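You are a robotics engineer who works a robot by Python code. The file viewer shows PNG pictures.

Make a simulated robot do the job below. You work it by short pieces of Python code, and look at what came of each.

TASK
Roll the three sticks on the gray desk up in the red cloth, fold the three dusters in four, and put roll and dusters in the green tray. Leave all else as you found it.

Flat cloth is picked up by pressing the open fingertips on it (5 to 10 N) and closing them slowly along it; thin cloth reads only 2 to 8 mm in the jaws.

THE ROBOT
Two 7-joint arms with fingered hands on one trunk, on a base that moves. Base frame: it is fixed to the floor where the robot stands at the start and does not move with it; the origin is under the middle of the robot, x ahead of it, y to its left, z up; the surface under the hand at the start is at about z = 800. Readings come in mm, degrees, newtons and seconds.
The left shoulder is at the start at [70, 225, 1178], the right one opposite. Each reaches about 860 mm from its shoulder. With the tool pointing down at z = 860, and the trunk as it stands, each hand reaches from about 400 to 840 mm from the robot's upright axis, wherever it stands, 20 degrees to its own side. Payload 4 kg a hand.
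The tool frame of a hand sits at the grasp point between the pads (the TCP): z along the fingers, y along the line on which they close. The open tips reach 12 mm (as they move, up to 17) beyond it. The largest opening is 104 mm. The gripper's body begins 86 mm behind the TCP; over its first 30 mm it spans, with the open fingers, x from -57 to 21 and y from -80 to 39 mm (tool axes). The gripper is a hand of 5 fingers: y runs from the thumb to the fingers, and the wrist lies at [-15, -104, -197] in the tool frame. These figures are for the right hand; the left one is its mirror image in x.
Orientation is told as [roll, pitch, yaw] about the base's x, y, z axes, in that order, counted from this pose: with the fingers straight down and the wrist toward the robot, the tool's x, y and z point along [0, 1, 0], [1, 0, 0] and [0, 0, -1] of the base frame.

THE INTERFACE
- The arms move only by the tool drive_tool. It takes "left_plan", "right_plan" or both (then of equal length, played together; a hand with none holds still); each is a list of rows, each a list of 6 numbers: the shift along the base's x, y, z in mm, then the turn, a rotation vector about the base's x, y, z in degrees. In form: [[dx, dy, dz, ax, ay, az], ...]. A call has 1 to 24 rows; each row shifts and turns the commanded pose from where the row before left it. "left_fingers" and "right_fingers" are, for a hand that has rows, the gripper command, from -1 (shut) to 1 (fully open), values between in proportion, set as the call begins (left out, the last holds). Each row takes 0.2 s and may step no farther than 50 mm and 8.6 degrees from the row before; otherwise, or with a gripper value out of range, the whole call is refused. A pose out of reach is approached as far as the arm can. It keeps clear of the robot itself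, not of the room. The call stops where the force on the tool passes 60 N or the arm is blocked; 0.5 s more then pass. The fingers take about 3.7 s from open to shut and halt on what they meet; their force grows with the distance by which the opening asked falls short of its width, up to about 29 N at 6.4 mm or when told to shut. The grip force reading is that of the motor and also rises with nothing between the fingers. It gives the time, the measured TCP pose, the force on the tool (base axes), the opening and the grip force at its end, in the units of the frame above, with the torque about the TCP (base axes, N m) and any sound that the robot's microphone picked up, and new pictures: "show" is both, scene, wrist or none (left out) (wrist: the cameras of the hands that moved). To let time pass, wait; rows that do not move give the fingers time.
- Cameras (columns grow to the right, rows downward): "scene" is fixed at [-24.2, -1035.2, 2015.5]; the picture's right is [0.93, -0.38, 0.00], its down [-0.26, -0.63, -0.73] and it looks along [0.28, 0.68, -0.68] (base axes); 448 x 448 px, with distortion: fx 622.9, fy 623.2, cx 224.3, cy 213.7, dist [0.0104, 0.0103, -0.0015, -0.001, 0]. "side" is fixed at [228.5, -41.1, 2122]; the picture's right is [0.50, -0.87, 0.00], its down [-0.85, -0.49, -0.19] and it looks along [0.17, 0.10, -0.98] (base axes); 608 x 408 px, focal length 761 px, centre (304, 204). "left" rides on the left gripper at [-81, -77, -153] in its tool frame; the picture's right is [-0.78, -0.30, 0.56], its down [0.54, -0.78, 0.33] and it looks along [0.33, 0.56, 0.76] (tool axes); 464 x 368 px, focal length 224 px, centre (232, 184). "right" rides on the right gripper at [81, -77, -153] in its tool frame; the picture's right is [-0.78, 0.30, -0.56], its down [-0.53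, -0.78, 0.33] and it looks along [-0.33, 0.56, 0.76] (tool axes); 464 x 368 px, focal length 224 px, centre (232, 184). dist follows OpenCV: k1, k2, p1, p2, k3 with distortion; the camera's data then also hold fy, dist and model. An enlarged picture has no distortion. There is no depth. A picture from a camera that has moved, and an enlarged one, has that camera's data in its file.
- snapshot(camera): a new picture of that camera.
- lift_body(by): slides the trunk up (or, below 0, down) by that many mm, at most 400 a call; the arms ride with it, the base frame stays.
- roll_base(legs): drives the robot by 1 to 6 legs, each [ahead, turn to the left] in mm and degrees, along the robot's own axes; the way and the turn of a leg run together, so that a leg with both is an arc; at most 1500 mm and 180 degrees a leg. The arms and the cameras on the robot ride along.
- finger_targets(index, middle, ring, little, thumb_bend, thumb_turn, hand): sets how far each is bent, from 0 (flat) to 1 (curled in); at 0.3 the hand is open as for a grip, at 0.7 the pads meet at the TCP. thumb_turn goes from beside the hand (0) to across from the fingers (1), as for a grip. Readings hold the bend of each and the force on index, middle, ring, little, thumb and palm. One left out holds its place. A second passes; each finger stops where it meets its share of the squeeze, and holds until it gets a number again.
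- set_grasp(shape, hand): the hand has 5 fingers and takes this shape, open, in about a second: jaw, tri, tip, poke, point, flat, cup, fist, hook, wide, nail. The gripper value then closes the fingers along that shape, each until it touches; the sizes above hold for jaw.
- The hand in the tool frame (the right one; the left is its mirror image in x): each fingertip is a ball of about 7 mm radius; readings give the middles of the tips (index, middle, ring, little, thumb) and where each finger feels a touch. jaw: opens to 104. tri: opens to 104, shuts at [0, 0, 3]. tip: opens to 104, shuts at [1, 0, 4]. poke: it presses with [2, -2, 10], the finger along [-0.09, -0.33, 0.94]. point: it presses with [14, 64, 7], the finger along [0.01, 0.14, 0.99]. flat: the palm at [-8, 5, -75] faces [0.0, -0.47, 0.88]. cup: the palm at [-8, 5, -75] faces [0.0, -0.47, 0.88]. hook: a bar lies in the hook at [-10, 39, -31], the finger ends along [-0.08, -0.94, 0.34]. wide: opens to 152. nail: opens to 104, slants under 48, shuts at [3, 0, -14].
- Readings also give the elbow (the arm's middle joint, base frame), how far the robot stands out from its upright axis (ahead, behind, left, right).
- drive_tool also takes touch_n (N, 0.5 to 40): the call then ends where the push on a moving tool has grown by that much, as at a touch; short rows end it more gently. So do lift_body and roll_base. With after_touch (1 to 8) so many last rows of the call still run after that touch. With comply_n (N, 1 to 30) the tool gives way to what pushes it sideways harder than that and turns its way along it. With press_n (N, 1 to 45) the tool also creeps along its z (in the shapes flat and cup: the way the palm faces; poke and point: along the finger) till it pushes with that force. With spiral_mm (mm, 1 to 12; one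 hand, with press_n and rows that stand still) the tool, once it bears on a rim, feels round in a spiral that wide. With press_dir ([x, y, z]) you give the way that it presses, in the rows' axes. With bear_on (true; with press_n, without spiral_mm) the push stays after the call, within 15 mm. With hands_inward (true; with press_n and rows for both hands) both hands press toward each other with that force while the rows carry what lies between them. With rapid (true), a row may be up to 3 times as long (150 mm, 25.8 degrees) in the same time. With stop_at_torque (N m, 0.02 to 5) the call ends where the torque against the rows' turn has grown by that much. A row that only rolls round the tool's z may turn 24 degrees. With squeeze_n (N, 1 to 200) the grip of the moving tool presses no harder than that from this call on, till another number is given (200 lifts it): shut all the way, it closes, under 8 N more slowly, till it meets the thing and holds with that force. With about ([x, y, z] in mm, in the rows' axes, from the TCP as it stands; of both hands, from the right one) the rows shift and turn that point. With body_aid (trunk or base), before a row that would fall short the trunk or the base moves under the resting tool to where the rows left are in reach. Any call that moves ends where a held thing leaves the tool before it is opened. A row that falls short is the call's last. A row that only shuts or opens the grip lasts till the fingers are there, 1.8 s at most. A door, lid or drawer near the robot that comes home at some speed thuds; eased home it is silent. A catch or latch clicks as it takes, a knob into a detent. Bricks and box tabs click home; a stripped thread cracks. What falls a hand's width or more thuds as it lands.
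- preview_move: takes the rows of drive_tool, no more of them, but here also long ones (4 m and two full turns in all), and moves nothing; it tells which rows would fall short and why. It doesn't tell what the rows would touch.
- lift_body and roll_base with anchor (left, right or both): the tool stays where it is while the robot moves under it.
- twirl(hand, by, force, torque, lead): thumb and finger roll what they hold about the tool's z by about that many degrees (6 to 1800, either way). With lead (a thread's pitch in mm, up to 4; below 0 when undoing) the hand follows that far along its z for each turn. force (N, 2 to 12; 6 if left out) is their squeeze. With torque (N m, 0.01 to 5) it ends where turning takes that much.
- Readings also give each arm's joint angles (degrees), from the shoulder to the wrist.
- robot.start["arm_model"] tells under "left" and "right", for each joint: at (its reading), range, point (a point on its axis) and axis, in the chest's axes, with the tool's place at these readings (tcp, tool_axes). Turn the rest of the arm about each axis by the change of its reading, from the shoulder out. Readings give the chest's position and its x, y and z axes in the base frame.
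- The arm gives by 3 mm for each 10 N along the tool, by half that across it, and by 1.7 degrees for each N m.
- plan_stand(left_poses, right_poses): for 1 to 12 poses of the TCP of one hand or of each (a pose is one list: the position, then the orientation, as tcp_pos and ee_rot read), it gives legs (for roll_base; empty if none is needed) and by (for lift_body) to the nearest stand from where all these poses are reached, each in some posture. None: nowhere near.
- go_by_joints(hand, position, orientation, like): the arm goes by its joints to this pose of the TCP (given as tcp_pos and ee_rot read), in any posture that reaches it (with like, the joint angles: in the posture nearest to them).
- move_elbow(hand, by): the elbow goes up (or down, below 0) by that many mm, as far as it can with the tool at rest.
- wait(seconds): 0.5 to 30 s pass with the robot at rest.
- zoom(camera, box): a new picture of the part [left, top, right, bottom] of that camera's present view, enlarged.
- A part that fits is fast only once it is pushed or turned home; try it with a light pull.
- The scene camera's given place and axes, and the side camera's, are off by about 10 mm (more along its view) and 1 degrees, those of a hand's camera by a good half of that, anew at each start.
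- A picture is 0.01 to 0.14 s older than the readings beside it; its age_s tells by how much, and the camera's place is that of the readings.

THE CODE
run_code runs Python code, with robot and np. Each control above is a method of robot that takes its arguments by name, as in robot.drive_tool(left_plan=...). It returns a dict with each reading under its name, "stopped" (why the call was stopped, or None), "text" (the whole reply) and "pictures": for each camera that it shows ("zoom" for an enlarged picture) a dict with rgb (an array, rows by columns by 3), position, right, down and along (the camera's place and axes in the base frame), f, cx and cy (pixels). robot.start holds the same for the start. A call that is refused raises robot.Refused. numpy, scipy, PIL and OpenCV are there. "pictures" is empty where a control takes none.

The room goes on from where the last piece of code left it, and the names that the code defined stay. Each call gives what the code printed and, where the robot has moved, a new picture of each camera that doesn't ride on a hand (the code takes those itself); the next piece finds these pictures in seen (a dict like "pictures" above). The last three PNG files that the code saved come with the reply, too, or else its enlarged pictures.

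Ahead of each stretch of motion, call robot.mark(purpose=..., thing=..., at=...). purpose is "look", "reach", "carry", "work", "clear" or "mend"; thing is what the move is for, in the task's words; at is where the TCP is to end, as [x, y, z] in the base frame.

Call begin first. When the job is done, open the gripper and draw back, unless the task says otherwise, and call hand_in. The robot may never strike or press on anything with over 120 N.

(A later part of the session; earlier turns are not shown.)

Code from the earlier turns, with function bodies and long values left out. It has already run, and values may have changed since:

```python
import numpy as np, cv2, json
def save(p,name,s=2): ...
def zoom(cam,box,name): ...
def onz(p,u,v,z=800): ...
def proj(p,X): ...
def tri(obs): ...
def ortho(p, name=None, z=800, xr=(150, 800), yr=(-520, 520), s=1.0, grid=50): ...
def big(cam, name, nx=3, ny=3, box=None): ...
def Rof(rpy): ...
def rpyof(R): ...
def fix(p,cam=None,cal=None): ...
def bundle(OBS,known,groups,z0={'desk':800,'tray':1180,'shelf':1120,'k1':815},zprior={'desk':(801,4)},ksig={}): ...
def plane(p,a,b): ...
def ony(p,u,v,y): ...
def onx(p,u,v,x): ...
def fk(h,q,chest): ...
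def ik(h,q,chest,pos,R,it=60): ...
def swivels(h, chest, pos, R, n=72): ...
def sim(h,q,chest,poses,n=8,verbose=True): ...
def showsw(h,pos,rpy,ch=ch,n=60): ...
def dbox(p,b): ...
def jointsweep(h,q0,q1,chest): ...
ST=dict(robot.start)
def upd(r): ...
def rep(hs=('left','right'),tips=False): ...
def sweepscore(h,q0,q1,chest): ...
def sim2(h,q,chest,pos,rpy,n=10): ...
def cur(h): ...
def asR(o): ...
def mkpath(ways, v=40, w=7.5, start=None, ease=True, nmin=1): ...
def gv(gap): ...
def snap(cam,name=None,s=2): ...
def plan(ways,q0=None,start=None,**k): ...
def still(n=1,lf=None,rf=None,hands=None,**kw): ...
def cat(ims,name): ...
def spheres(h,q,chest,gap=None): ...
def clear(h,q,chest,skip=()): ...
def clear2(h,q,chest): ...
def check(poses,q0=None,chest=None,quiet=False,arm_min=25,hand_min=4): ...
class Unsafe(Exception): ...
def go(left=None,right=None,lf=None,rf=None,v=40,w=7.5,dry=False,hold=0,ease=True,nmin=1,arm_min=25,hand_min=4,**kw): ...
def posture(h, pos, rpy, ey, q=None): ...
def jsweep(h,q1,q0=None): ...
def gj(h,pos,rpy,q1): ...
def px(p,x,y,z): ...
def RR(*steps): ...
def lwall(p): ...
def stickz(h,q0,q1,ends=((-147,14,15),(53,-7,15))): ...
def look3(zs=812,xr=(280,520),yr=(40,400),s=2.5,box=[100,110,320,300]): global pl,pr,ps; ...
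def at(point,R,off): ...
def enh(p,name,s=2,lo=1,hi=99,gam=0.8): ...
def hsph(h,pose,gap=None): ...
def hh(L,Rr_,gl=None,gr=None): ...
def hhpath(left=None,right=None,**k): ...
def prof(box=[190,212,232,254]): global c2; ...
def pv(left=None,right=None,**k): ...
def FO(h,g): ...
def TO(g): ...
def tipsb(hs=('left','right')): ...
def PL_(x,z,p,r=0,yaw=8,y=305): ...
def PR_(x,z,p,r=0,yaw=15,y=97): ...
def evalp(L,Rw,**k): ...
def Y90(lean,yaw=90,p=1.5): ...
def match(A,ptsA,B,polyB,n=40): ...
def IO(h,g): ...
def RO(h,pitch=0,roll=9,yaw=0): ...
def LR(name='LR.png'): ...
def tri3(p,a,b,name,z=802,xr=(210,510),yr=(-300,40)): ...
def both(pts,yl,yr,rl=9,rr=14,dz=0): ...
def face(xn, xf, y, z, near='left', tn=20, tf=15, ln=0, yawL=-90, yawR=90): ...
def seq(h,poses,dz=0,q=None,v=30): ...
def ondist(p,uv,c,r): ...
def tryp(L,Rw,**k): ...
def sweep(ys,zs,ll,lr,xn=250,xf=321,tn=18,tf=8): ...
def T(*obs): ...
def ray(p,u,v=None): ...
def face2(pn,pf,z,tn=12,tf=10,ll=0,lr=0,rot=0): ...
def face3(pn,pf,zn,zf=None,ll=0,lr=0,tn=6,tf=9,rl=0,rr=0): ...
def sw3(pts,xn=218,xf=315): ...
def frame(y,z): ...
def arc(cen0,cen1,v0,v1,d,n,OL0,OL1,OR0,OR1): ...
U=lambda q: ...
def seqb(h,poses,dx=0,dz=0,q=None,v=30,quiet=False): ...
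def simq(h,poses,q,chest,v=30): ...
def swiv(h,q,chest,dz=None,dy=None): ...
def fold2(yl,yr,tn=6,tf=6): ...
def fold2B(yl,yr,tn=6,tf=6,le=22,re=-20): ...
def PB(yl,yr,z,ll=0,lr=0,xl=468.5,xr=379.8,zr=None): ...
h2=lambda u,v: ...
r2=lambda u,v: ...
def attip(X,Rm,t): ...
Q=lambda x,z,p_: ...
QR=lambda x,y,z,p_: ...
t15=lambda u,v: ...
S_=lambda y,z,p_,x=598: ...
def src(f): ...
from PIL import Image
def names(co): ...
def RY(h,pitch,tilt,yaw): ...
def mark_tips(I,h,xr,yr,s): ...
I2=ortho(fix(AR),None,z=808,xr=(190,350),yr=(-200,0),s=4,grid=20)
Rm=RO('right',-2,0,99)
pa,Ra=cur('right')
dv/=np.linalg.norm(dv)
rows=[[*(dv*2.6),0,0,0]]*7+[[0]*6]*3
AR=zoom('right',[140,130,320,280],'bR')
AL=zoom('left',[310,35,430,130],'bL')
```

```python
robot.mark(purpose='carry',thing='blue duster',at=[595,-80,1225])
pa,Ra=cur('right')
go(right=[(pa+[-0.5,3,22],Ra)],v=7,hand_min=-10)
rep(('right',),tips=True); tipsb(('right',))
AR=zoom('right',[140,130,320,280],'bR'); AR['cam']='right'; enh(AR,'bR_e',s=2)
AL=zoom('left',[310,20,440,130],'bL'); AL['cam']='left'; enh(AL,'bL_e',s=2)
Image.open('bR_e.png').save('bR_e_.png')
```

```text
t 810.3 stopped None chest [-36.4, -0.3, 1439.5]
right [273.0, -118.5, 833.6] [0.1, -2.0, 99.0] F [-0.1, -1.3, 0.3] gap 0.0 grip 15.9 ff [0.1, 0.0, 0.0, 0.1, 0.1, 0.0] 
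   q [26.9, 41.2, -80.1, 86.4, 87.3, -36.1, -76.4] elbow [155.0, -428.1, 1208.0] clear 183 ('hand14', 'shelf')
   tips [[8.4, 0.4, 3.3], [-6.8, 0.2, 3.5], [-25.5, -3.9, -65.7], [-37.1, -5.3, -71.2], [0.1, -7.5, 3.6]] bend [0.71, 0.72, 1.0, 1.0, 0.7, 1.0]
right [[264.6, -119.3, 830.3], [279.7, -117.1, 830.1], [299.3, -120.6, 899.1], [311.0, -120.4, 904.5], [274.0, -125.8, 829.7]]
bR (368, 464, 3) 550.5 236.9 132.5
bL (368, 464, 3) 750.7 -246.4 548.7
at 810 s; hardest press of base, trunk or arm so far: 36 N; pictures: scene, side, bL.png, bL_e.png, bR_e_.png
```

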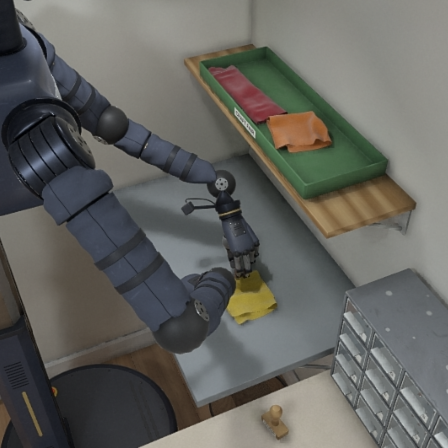

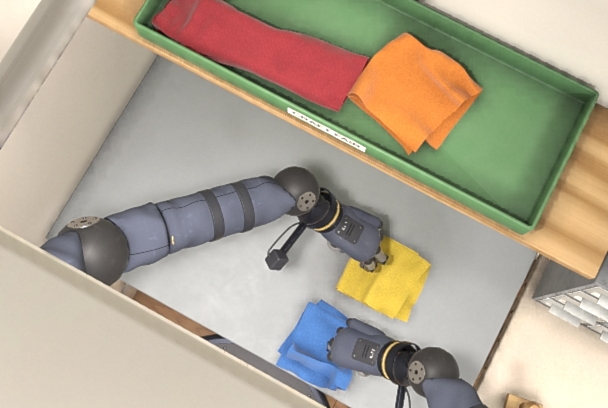

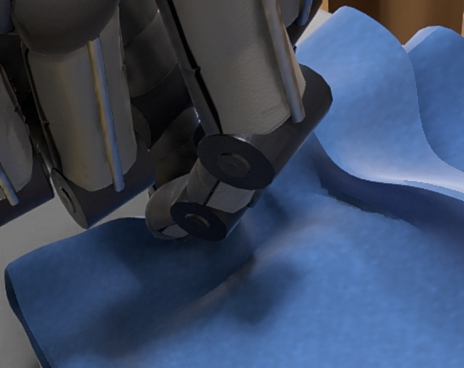

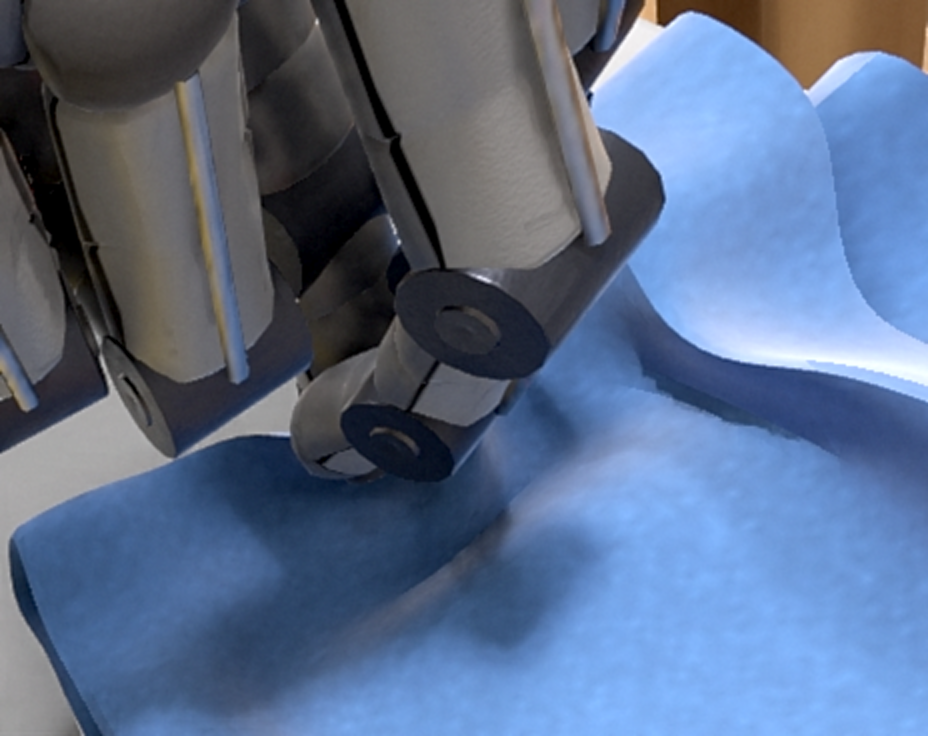

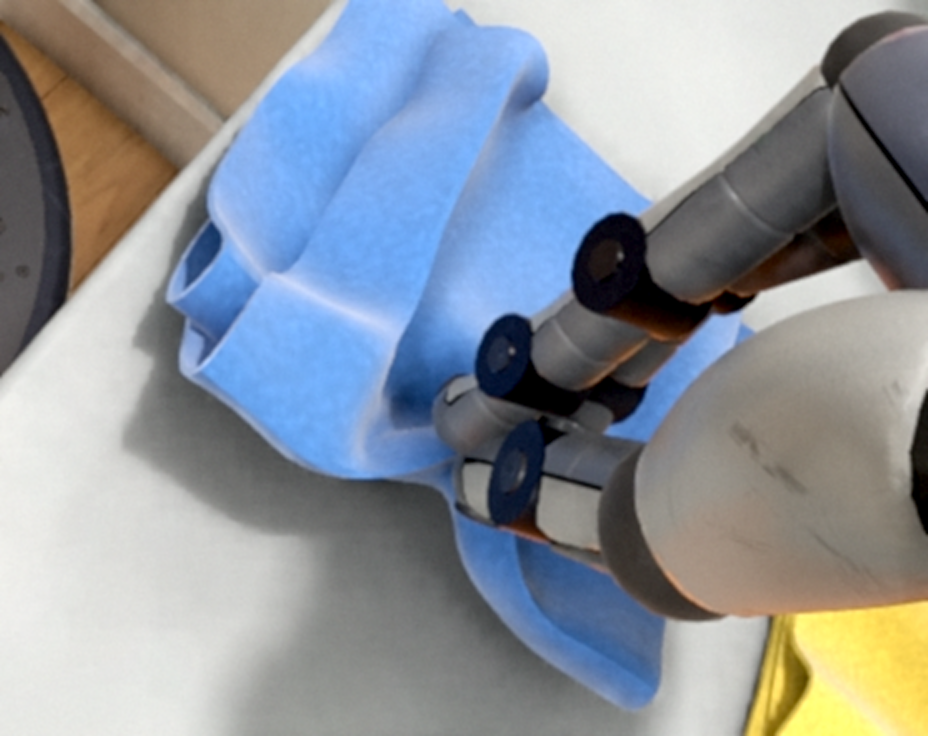

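```python
pa,Ra=cur('right')
go(right=[([270,-100,885],Ra)],v=12,hand_min=-10)
rep(('right',),tips=True)
AR=zoom('right',[130,130,330,300],'bR'); AR['cam']='right'; enh(AR,'bR_e',s=2)
pl=robot.snapshot(camera='left')['pictures']['left']; pl['cam']='left'
u,v=[int(a) for a in proj(fix(pl),cur('right')[0])]; print(u,v)
AL=zoom('left',[max(min(u-75,464-150),0),max(v-30,0),min(u+75,464),max(v-30,0)+140],'bL'); AL['cam']='left'; enh(AL,'bL_e',s=2)
Image.open('bR_e.png').save('bR_e_.png')
```

```text
t 811.9 stopped None chest [-36.2, -0.2, 1439.5]
right [269.7, -99.8, 885.9] [0.1, -2.0, 99.0] F [-0.5, 1.0, 0.3] gap 0.0 grip 16.0 ff [0.0, 0.1, 0.0, 0.0, 0.0, 0.0] 
   q [29.7, 44.4, -80.4, 98.2, 78.5, -38.7, -62.0] elbow [160.0, -442.0, 1225.0] clear 158 ('hand14', 'shelf')
   tips [[8.4, 0.4, 3.3], [-6.8, 0.2, 3.5], [-25.5, -3.9, -65.7], [-37.1, -5.3, -71.2], [0.1, -7.5, 3.6]] bend [0.71, 0.72, 1.0, 1.0, 0.7, 1.0]
bR (368, 464, 3) 485.7 236.3 116.9
377 16
bL (368, 464, 3) 589.8 -145.8 483.7
at 812 s; hardest press of base, trunk or arm so far: 36 N; pictures: scene, side, bL.png, bL_e.png, bR_e_.png
```

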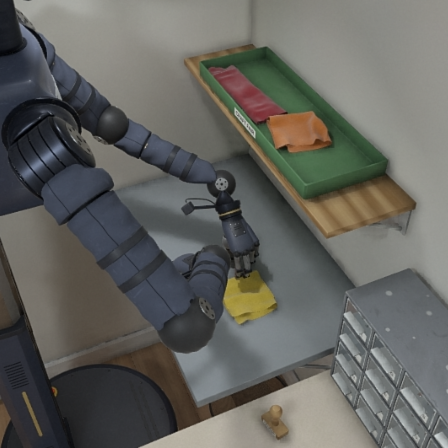

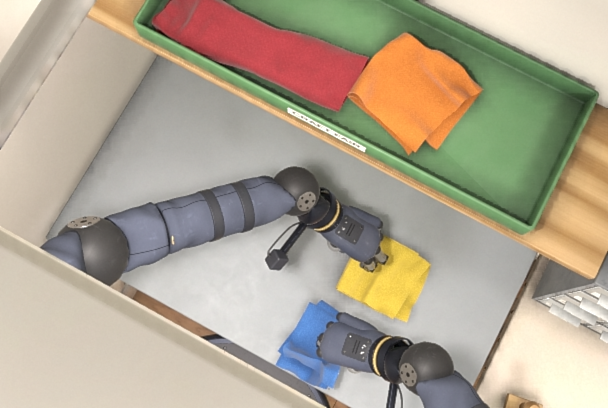

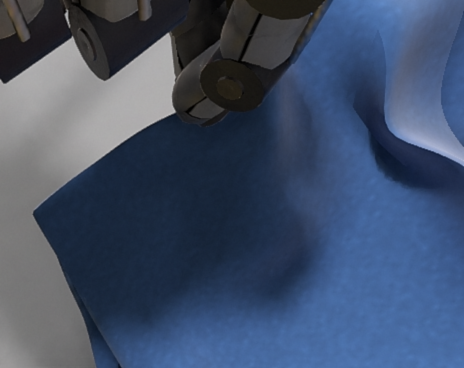

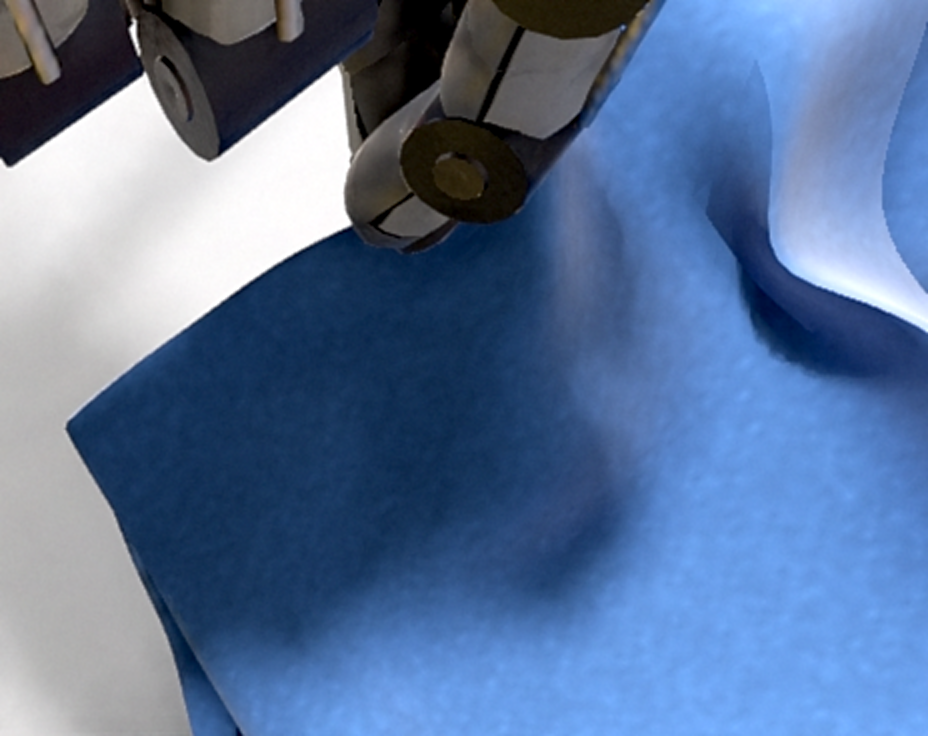

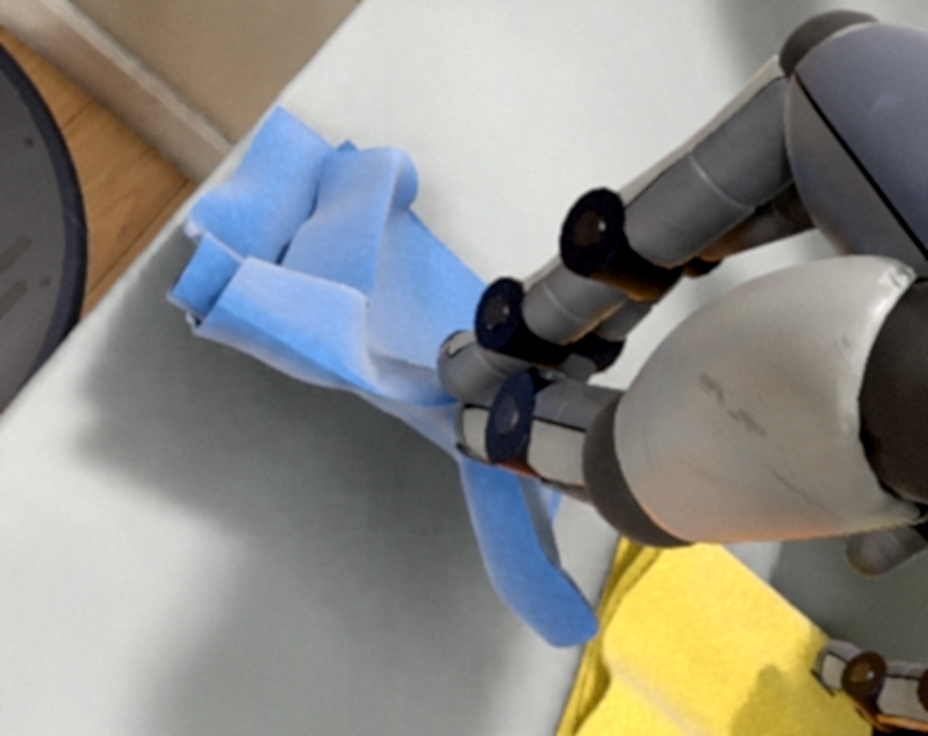

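```python
chest=np.array(ST['chest position']); qR=np.array(ST['right_joint angles'],float)
def lay_R(yf,x=600,yaw=88,tilt=-5):
    L=[(-196,1355,22),(-194,1322,28),(-171,1299,30),(-126,1295,30),(-96,1285,28),(-51,1262,25),(-18,1237,21),(0,1222,18)]
    return [([x,yf+a,z],RO('right',p_,tilt,yaw)) for a,z,p_ in L]
for yw in (88,80):
  for tl in (-5,5):
    W=[([275,-90,975],RO('right',0,0,97)),([330,-190,1180],RO('right',10,tl,yw)),([430,-260,1370],RO('right',18,tl,yw)),([600,-275,1372],RO('right',22,tl,yw))]+lay_R(-80,yaw=yw,tilt=tl)[1:]
    print(yw,tl); seq('right',W)
print(hh(cur('left'),([275,-90,975],RO('right',0,0,97))))
```

```text
88 -5
   right [275 -90 975] q [ 35.  49. -78. 114.  70. -47. -42.] elb [ 171. -461. 1253.] err 0.0 mg 30 arm 165 ('fore0.8', 'shelf') hand 136 ('hand10', 'desk')
   right [ 330 -190 1180] q [ 57.  67. -63. 132.  87. -69. -29.] elb [ 162. -521. 1367.] err 0.0 mg 12 arm 164 ('fore0.8', 'shelf') hand 105 ('hand3', 'shelf')
   right [ 430 -260 1370] q [  85.   55.  -55.  104.  103. -103.  -38.] elb [ 237. -486. 1432.] err 0.0 mg 12 arm 234 ('fore0.8', 'tray_r') hand 87 ('hand3', 'tray_f')
   right [ 600 -275 1372] q [  94.   31.  -63.   54.   88. -105.  -66.] elb [ 325. -379. 1469.] err 0.0 mg 10 arm 123 ('fore0.8', 'bwall') hand 50 ('hand8', 'bwall')
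   right [ 600 -274 1322] q [  90.   32.  -67.   59.   84. -102.  -63.] elb [ 325. -382. 1446.] err 0.0 mg 11 arm 122 ('fore0.8', 'bwall') hand 50 ('hand8', 'bwall')
   right [ 600 -251 1299] q [  88.   30.  -68.   61.   82. -100.  -60.] elb [ 330. -372. 1435.] err 0.0 mg 14 arm 121 ('fore0.8', 'bwall') hand 50 ('hand8', 'bwall')
   right [ 600 -206 1295] q [ 88.  25. -69.  61.  81. -99. -56.] elb [ 340. -349. 1434.] err 0.0 mg 15 arm 118 ('fore0.8', 'bwall') hand 50 ('hand8', 'bwall')
   right [ 600 -176 1285] q [ 86.  23. -68.  61.  82. -97. -54.] elb [ 345. -336. 1428.] err 0.0 mg 17 arm 117 ('fore0.8', 'bwall') hand 50 ('hand8', 'bwall')
   right [ 600 -131 1262] q [ 84.  19. -68.  61.  82. -93. -51.] elb [ 350. -316. 1414.] err 0.0 mg 19 arm 116 ('fore0.8', 'bwall') hand 50 ('hand8', 'bwall')
   right [ 600  -98 1237] q [ 81.  17. -68.  61.  82. -89. -50.] elb [ 352. -305. 1397.] err 0.0 mg 24 arm 116 ('fore0.8', 'bwall') hand 31 ('hand0', 'floor')
   right [ 600  -80 1222] q [ 79.  16. -67.  61.  82. -86. -49.] elb [ 351. -300. 1386.] err 0.0 mg 29 arm 116 ('fore0.8', 'bwall') hand 16 ('hand0', 'floor')
88 5
   right [275 -90 975] q [ 35.  49. -78. 114.  70. -47. -42.] elb [ 171. -461. 1253.] err 0.0 mg 30 arm 165 ('fore0.8', 'shelf') hand 136 ('hand10', 'desk')
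   right [ 330 -190 1180] q [ 59.  63. -64. 125.  95. -75. -29.] elb [ 180. -511. 1362.] err 0.0 mg 18 arm 160 ('fore0.8', 'shelf') hand 101 ('hand8', 'tray_f')
   right [ 430 -260 1370] q [  86.   51.  -57.   96.  107. -108.  -35.] elb [ 253. -473. 1435.] err 0.0 mg 7 arm 211 ('fore0.8', 'tray_r') hand 81 ('hand3', 'tray_f')
   right [ 600 -275 1372] q [  98.   23.  -67.   36.   89. -110.  -69.] elb [ 341. -337. 1488.] err 0.0 mg 4 arm 93 ('fore0.8', 'bwall') hand 26 ('hand14', 'bwall')
   right [ 600 -274 1322] q [  93.   25.  -70.   43.   86. -107.  -65.] elb [ 341. -346. 1461.] err 0.0 mg 6 arm 92 ('fore0.8', 'bwall') hand 25 ('hand14', 'bwall')
   right [ 600 -251 1299] q [  90.   23.  -71.   46.   85. -105.  -62.] elb [ 344. -337. 1449.] err 0.0 mg 9 arm 91 ('fore0.8', 'bwall') hand 25 ('hand14', 'bwall')
   right [ 600 -206 1295] q [  90.   19.  -71.   46.   85. -104.  -57.] elb [ 352. -314. 1447.] err 0.0 mg 10 arm 89 ('fore0.8', 'bwall') hand 25 ('hand14', 'bwall')
   right [ 600 -176 1285] q [  89.   17.  -70.   46.   86. -102.  -55.] elb [ 355. -302. 1440.] err 0.0 mg 12 arm 89 ('fore0.8', 'bwall') hand 25 ('hand14', 'bwall')
   right [ 600 -131 1262] q [ 87.  13. -70.  46.  86. -98. -53.] elb [ 359. -282. 1427.] err 0.0 mg 14 arm 88 ('fore0.8', 'bwall') hand 25 ('hand14', 'bwall')
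   right [ 600  -98 1237] q [ 84.  11. -69.  45.  87. -94. -52.] elb [ 360. -271. 1411.] err 0.0 mg 19 arm 88 ('fore0.8', 'bwall') hand 26 ('hand14', 'bwall')
   right [ 600  -80 1222] q [ 82.  10. -68.  45.  87. -91. -52.] elb [ 359. -266. 1400.] err 0.0 mg 24 arm 89 ('fore0.8', 'bwall') hand 15 ('hand1', 'floor')
80 -5
   right [275 -90 975] q [ 35.  49. -78. 114.  70. -47. -42.] elb [ 171. -461. 1253.] err 0.0 mg 30 arm 165 ('fore0.8', 'shelf') hand 136 ('hand10', 'desk')
   right [ 330 -190 1180] q [ 56.  67. -62. 134.  82. -69. -20.] elb [ 157. -523. 1366.] err 0.0 mg 10 arm 165 ('fore0.8', 'shelf') hand 105 ('hand3', 'shelf')
   right [ 430 -260 1370] q [  84.   55.  -54.  105.  101. -102.  -30.] elb [ 235. -487. 1430.] err 0.0 mg 11 arm 240 ('fore0.8', 'tray_r') hand 87 ('hand3', 'tray_f')
   right [ 600 -275 1372] q [  93.   31.  -62.   55.   86. -104.  -57.] elb [ 324. -381. 1466.] err 0.0 mg 11 arm 125 ('fore0.8', 'bwall') hand 42 ('hand8', 'bwall')
   right [ 600 -274 1322] q [  89.   31.  -66.   59.   82. -101.  -56.] elb [ 325. -381. 1444.] err 0.0 mg 12 arm 122 ('fore0.8', 'bwall') hand 41 ('hand8', 'bwall')
   right [ 600 -251 1299] q [  87.   29.  -67.   61.   80. -100.  -53.] elb [ 330. -371. 1434.] err 0.0 mg 14 arm 119 ('fore0.8', 'bwall') hand 41 ('hand8', 'bwall')
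   right [ 600 -206 1295] q [ 87.  25. -68.  61.  80. -99. -48.] elb [ 341. -347. 1433.] err 0.0 mg 15 arm 117 ('fore0.8', 'bwall') hand 41 ('hand8', 'bwall')
   right [ 600 -176 1285] q [ 86.  23. -68.  61.  80. -97. -46.] elb [ 345. -335. 1426.] err 0.0 mg 17 arm 117 ('fore0.8', 'bwall') hand 41 ('hand8', 'bwall')
   right [ 600 -131 1262] q [ 84.  19. -68.  62.  79. -93. -43.] elb [ 350. -317. 1412.] err 0.0 mg 19 arm 117 ('fore0.8', 'bwall') hand 41 ('hand8', 'bwall')
   right [ 600  -98 1237] q [ 81.  18. -67.  62.  79. -88. -41.] elb [ 351. -307. 1395.] err 0.0 mg 24 arm 118 ('fore0.8', 'bwall') hand 31 ('hand0', 'floor')
   right [ 600  -80 1222] q [ 78.  17. -66.  63.  79. -85. -41.] elb [ 350. -304. 1383.] err 0.0 mg 30 arm 121 ('fore0.8', 'bwall') hand 16 ('hand0', 'floor')
80 5
   right [275 -90 975] q [ 35.  49. -78. 114.  70. -47. -42.] elb [ 171. -461. 1253.] err 0.0 mg 30 arm 165 ('fore0.8', 'shelf') hand 136 ('hand10', 'desk')
   right [ 330 -190 1180] q [ 57.  65. -63. 127.  92. -72. -21.] elb [ 171. -516. 1363.] err 0.0 mg 17 arm 163 ('fore0.8', 'shelf') hand 95 ('hand8', 'tray_f')
   right [ 430 -260 1370] q [  85.   52.  -56.   97.  106. -106.  -28.] elb [ 249. -476. 1432.] err 0.0 mg 9 arm 219 ('fore0.8', 'tray_r') hand 80 ('hand3', 'tray_r')
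   right [ 600 -275 1372] q [  97.   24.  -66.   38.   88. -109.  -60.] elb [ 339. -344. 1485.] err 0.0 mg 6 arm 96 ('fore0.8', 'bwall') hand 29 ('hand8', 'bwall')
   right [ 600 -274 1322] q [  92.   25.  -69.   43.   85. -106.  -58.] elb [ 340. -347. 1459.] err 0.0 mg 7 arm 93 ('fore0.8', 'bwall') hand 25 ('hand14', 'bwall')
   right [ 600 -251 1299] q [  90.   23.  -70.   46.   84. -104.  -54.] elb [ 344. -338. 1447.] err 0.0 mg 10 arm 91 ('fore0.8', 'bwall') hand 24 ('hand14', 'bwall')
   right [ 600 -206 1295] q [  90.   19.  -70.   46.   84. -103.  -50.] elb [ 352. -316. 1445.] err 0.0 mg 11 arm 89 ('fore0.8', 'bwall') hand 24 ('hand14', 'bwall')
   right [ 600 -176 1285] q [  88.   17.  -69.   47.   85. -101.  -48.] elb [ 354. -305. 1438.] err 0.0 mg 13 arm 89 ('fore0.8', 'bwall') hand 25 ('hand14', 'bwall')
   right [ 600 -131 1262] q [ 86.  14. -69.  47.  85. -97. -45.] elb [ 358. -287. 1424.] err 0.0 mg 15 arm 89 ('fore0.8', 'bwall') hand 26 ('hand14', 'bwall')
   right [ 600  -98 1237] q [ 83.  12. -68.  48.  85. -92. -44.] elb [ 358. -279. 1407.] err 0.0 mg 20 arm 91 ('fore0.8', 'bwall') hand 29 ('hand14', 'bwall')
   right [ 600  -80 1222] q [ 81.  12. -67.  49.  86. -89. -43.] elb [ 357. -276. 1396.] err 0.0 mg 26 arm 94 ('fore0.8', 'bwall') hand 15 ('hand1', 'floor')
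(74, 15, 8)
at 812 s; hardest press of base, trunk or arm so far: 36 N; pictures: none, as the robot has not moved
```

```python
go(right=[([272,-88,940],RO('right',0,0,98)),([290,-110,1000],RO('right',2,-1,95)),([320,-170,1080],RO('right',6,-4,90))],v=22,w=5)
rep(('right',))
AR=zoom('right',[110,130,340,310],'bR'); AR['cam']='right'; enh(AR,'bR_e',s=2)
ps=robot.snapshot(camera='scene')['pictures']['scene']; ps['cam']='scene'
u,v=[int(a) for a in proj(fix(ps),cur('right')[0]+[0,0,-60])]; print(u,v)
C=zoom('scene',[u-45,v-45,u+45,v+45],'bC'); C['cam']='scene'; enh(C,'bC_e',s=2)
Image.open('bR_e.png').save('bR_e_.png')
```

```text
t 814.8 stopped None chest [-36.3, -0.4, 1439.1]
right [319.9, -170.4, 1079.2] [-3.8, 5.9, 90.3] F [-1.0, -0.5, 0.2] gap 0.0 grip 16.3 ff [0.0, 0.0, 0.0, 0.0, 0.0, 0.0] 
   q [45.1, 63.4, -70.2, 125.8, 77.0, -56.1, -36.7] elbow [155.0, -512.0, 1328.0] clear 114 ('hand8', 'shelf')
bR (368, 464, 3) 452.7 246.1 111.4
214 267
bC (448, 448, 3) 3100.0 275.3 -41.4
at 817 s; hardest press of base, trunk or arm so far: 36 N; pictures: scene, side, bC.png, bC_e.png, bR_e_.png
```

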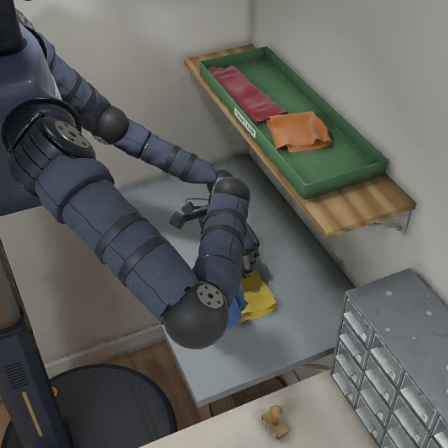

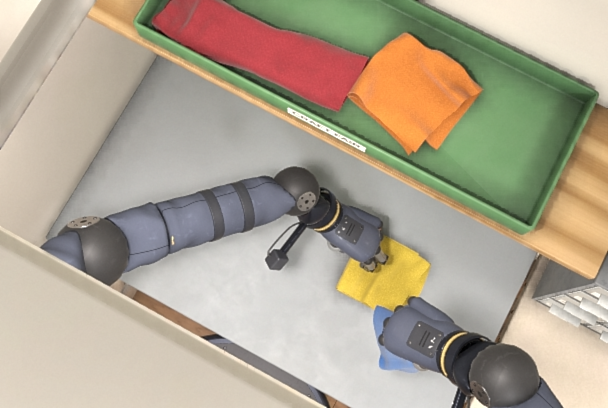

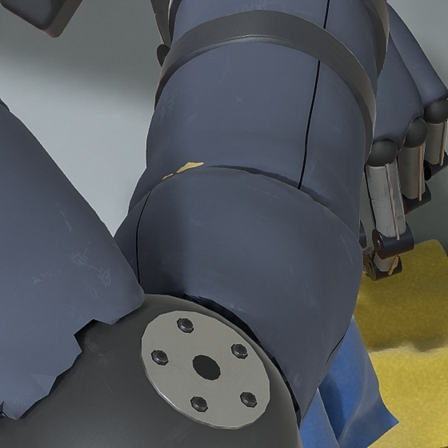

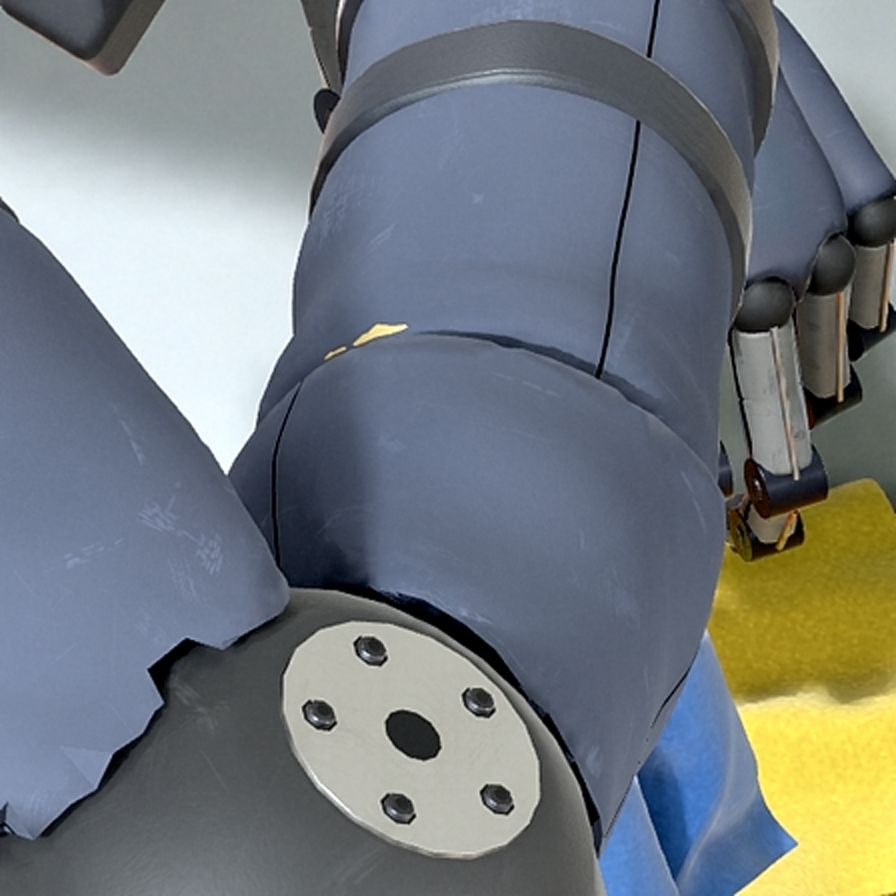

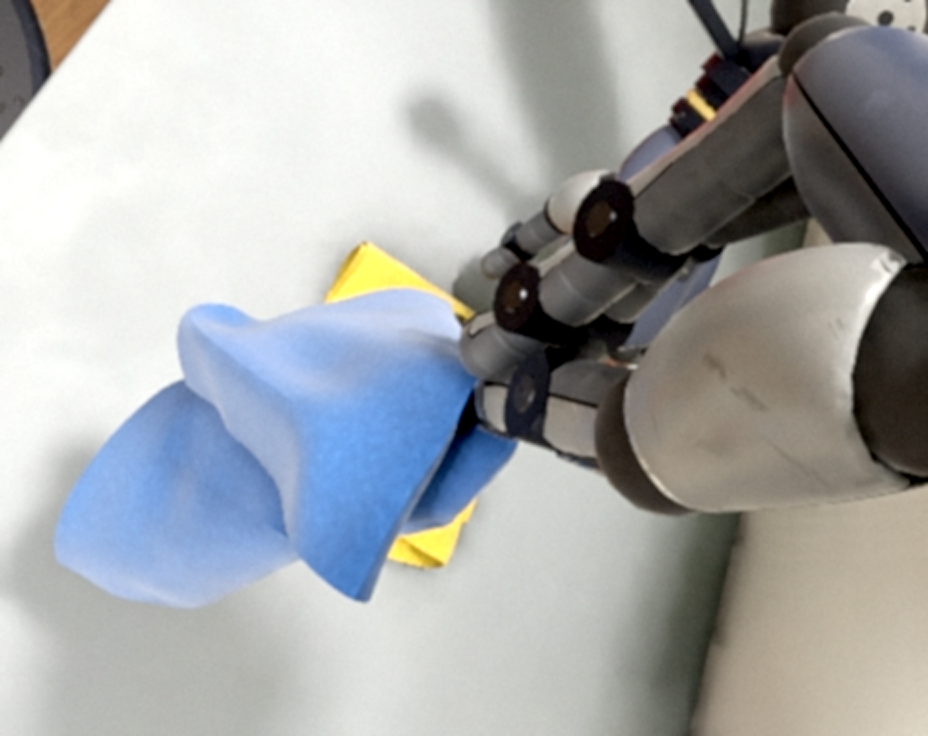

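```python
pl=robot.snapshot(camera='left')['pictures']['left']; Image.fromarray(pl['rgb']).resize((928,736)).save('left.png')
SS=zoom('side',[350,290,450,385],'bS'); enh(SS,'bS_e',s=2)
C=zoom('scene',[205,270,275,340],'bC'); C['cam']='scene'; enh(C,'bC_e',s=2)
for n_ in ('left','bS_e','bC_e'): Image.open(n_+'.png').save(n_+'_.png')
```

```text
bS (408, 608, 3) 3269.7 -108.3 -369.3
bC (448, 448, 3) 3983.0 123.2 -359.8
at 818 s; hardest press of base, trunk or arm so far: 36 N; pictures: left_.png, bS_e_.png, bC_e_.png
```

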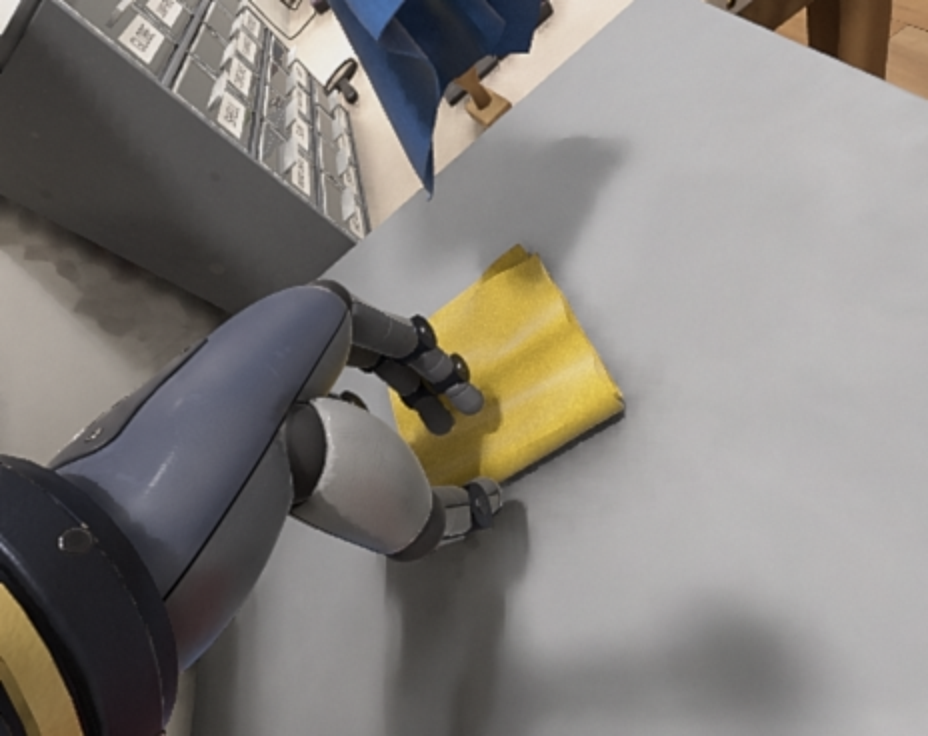

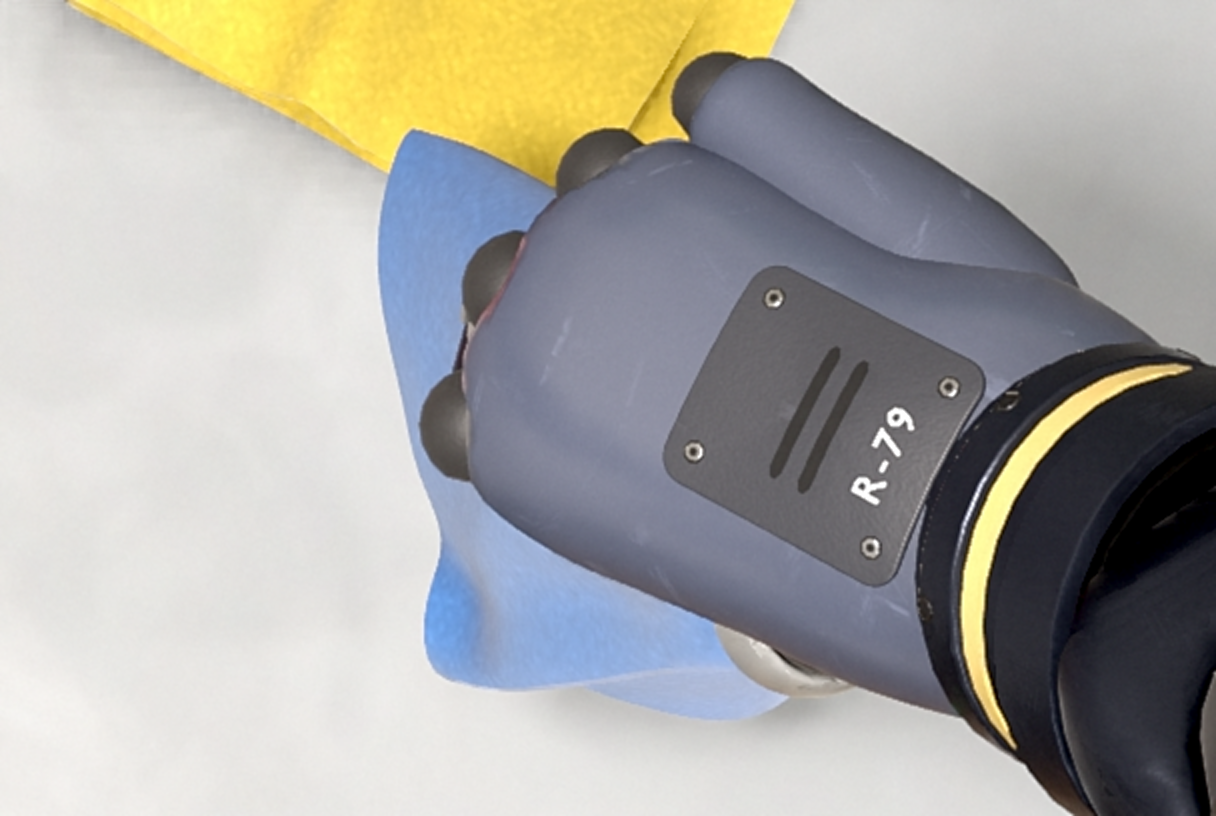

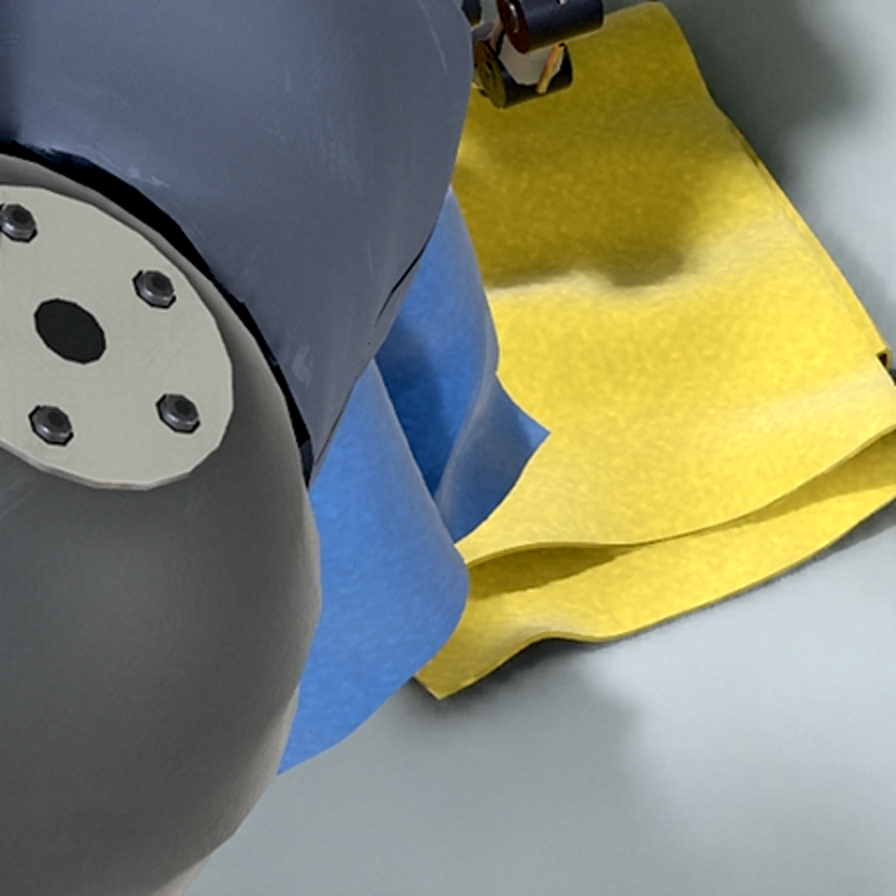

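```python
AL=zoom('left',[150,0,290,110],'bL'); AL['cam']='left'; enh(AL,'bL_e',s=2,lo=0.5,hi=70,gam=0.6)
AR=zoom('right',[120,165,280,295],'bR'); AR['cam']='right'; enh(AR,'bR_e',s=2)
Image.open('bL_e.png').save('bL_e_.png'); Image.open('bR_e.png').save('bR_e_.png')
for uv in [(430/2,195/2),(530/2,50/2),(455/2,95/2)]:
    pl['cam']='left'
    o_,d_=ray(fix(pl),uv)
    print([ (o_+d_*(yy-o_[1])/d_[1]).round(0).tolist() for yy in (-130,-170,-210)])
```

```text
bL (368, 464, 3) 743.7 271.8 609.8
bR (368, 464, 3) 635.2 322.6 53.8
[[382.0, -130.0, 901.0], [392.0, -170.0, 879.0], [401.0, -210.0, 856.0]]
[[323.0, -130.0, 918.0], [318.0, -170.0, 900.0], [313.0, -210.0, 881.0]]
[[351.0, -130.0, 924.0], [353.0, -170.0, 907.0], [355.0, -210.0, 890.0]]
at 818 s; hardest press of base, trunk or arm so far: 36 N; pictures: bR_e.png, bL_e_.png, bR_e_.png
```

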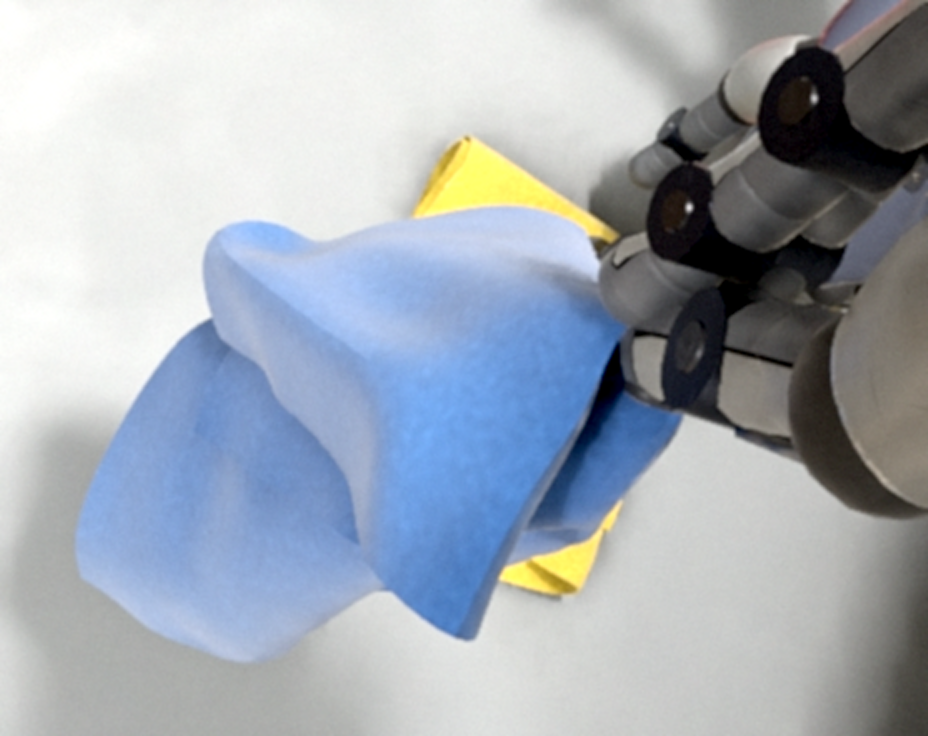

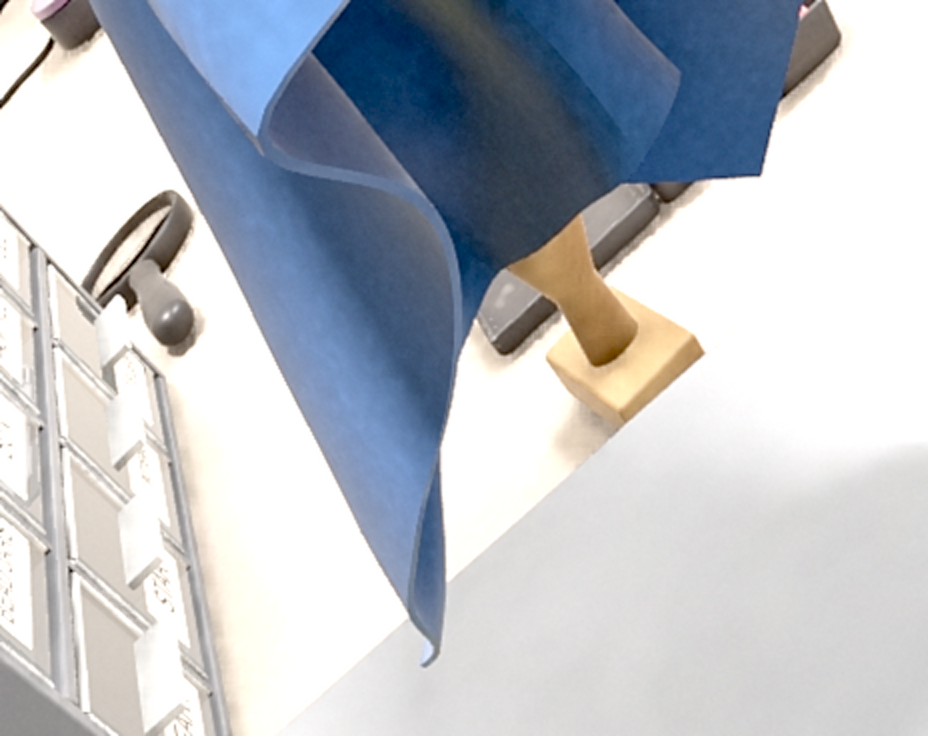

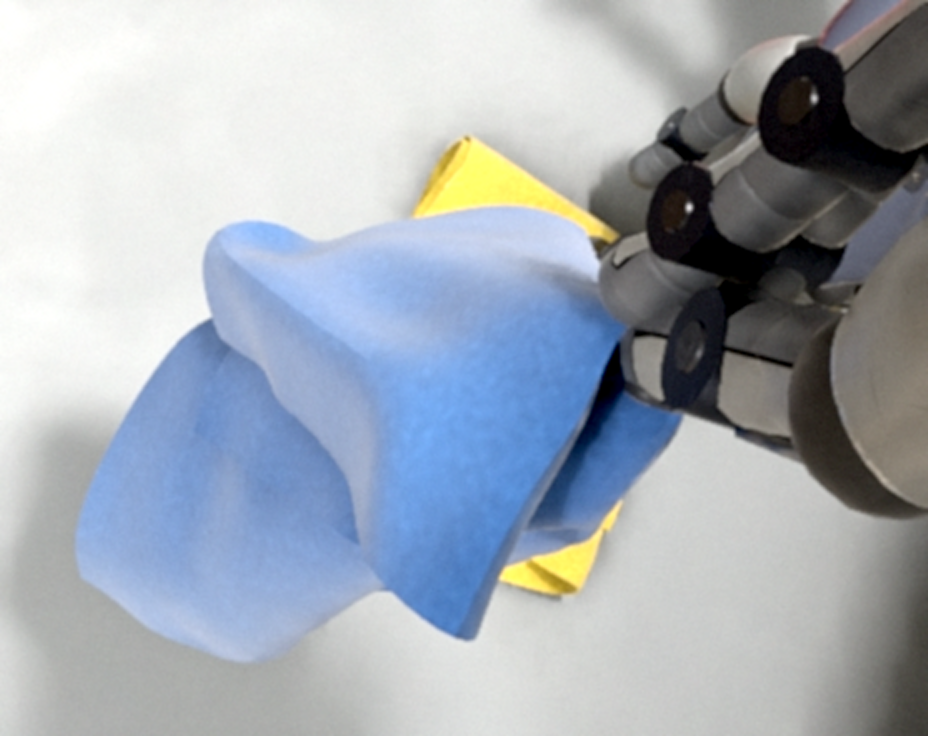

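```python
SS['cam']='side'
print('tip',T((AL,(430/2,665/2)),(SS,(413/2,130/2))), T((AL,(430/2,665/2)),(C,(548/2,432/2))), T((SS,(413/2,130/2)),(C,(548/2,432/2))))
print('tip2',T((AL,(260/2,135/2)),(SS,(413/2,130/2))), T((AL,(260/2,135/2)),(C,(548/2,432/2))))
print('corner',T((AL,(762/2,175/2)),(AR,(82/2,575/2))), T((AL,(762/2,175/2)),(AR,(250/2,660/2))))
print('corner2',T((AL,(680/2,72/2)),(AR,(82/2,575/2))))
print(cur('right')[0])
```

```text
tip (array([ 373.6, -116.9,  903.9]), [7.5, 7.5]) (array([ 397.5, -179.9,  868.4]), [0.9, 0.9]) (array([ 398.3, -130.4,  808.4]), [22.2, 22.2])
tip2 (array([ 360.1, -115.4,  953.5]), [0.4, 0.4]) (array([ 374. , -224. ,  926.7]), [3.0, 3.0])
corner (array([ 312.1, -232.9,  866.4]), [0.9, 0.9]) (array([ 334.4, -228.9,  878.8]), [22.5, 22.5])
corner2 (array([ 311.6, -233.8,  885.7]), [4.9, 4.9])
[ 319.9 -170.4 1079.2]
at 818 s; hardest press of base, trunk or arm so far: 36 N; pictures: none, as the robot has not moved
```

```python
import linecache,re
keys=sorted([k for k in linecache.cache if re.fullmatch(r'code\d+',k)],key=lambda k:int(k[4:]))
print(len(keys),keys[:3],keys[-3:])
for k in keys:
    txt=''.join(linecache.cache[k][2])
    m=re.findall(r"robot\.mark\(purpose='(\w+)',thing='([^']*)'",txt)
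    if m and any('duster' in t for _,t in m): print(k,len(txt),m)
```

```text
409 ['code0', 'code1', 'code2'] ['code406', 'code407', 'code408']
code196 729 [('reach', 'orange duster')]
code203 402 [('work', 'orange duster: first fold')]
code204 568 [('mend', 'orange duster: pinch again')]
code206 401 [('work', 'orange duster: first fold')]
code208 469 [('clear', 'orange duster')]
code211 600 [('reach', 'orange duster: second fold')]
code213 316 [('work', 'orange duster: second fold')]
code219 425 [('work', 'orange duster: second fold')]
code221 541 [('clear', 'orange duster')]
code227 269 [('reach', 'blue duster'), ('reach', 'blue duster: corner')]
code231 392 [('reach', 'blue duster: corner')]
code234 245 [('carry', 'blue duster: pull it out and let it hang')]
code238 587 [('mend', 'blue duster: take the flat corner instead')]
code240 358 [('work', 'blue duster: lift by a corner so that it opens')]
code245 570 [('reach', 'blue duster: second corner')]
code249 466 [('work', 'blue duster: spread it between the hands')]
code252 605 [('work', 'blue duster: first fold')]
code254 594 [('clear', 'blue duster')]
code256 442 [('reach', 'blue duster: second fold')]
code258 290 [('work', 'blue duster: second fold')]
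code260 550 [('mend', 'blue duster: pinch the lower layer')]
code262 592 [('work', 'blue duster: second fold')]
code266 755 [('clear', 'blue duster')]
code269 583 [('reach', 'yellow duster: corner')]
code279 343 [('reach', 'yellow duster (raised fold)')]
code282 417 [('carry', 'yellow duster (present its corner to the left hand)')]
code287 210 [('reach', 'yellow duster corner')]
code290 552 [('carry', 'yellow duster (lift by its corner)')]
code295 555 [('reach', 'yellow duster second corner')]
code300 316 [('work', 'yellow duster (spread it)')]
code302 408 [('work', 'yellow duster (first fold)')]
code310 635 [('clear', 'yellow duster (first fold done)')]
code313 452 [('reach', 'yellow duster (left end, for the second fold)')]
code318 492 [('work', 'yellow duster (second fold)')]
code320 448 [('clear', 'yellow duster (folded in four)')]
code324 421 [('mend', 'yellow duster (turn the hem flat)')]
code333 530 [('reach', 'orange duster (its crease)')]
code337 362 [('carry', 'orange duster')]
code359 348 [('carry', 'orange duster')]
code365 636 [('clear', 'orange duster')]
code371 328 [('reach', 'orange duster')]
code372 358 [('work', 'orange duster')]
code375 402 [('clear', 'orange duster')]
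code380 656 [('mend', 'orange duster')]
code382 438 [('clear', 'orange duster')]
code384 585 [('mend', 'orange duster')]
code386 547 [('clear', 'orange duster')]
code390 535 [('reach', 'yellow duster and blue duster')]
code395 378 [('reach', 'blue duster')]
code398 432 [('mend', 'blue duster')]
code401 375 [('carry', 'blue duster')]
at 818 s; hardest press of base, trunk or arm so far: 36 N; pictures: none, as the robot has not moved
```

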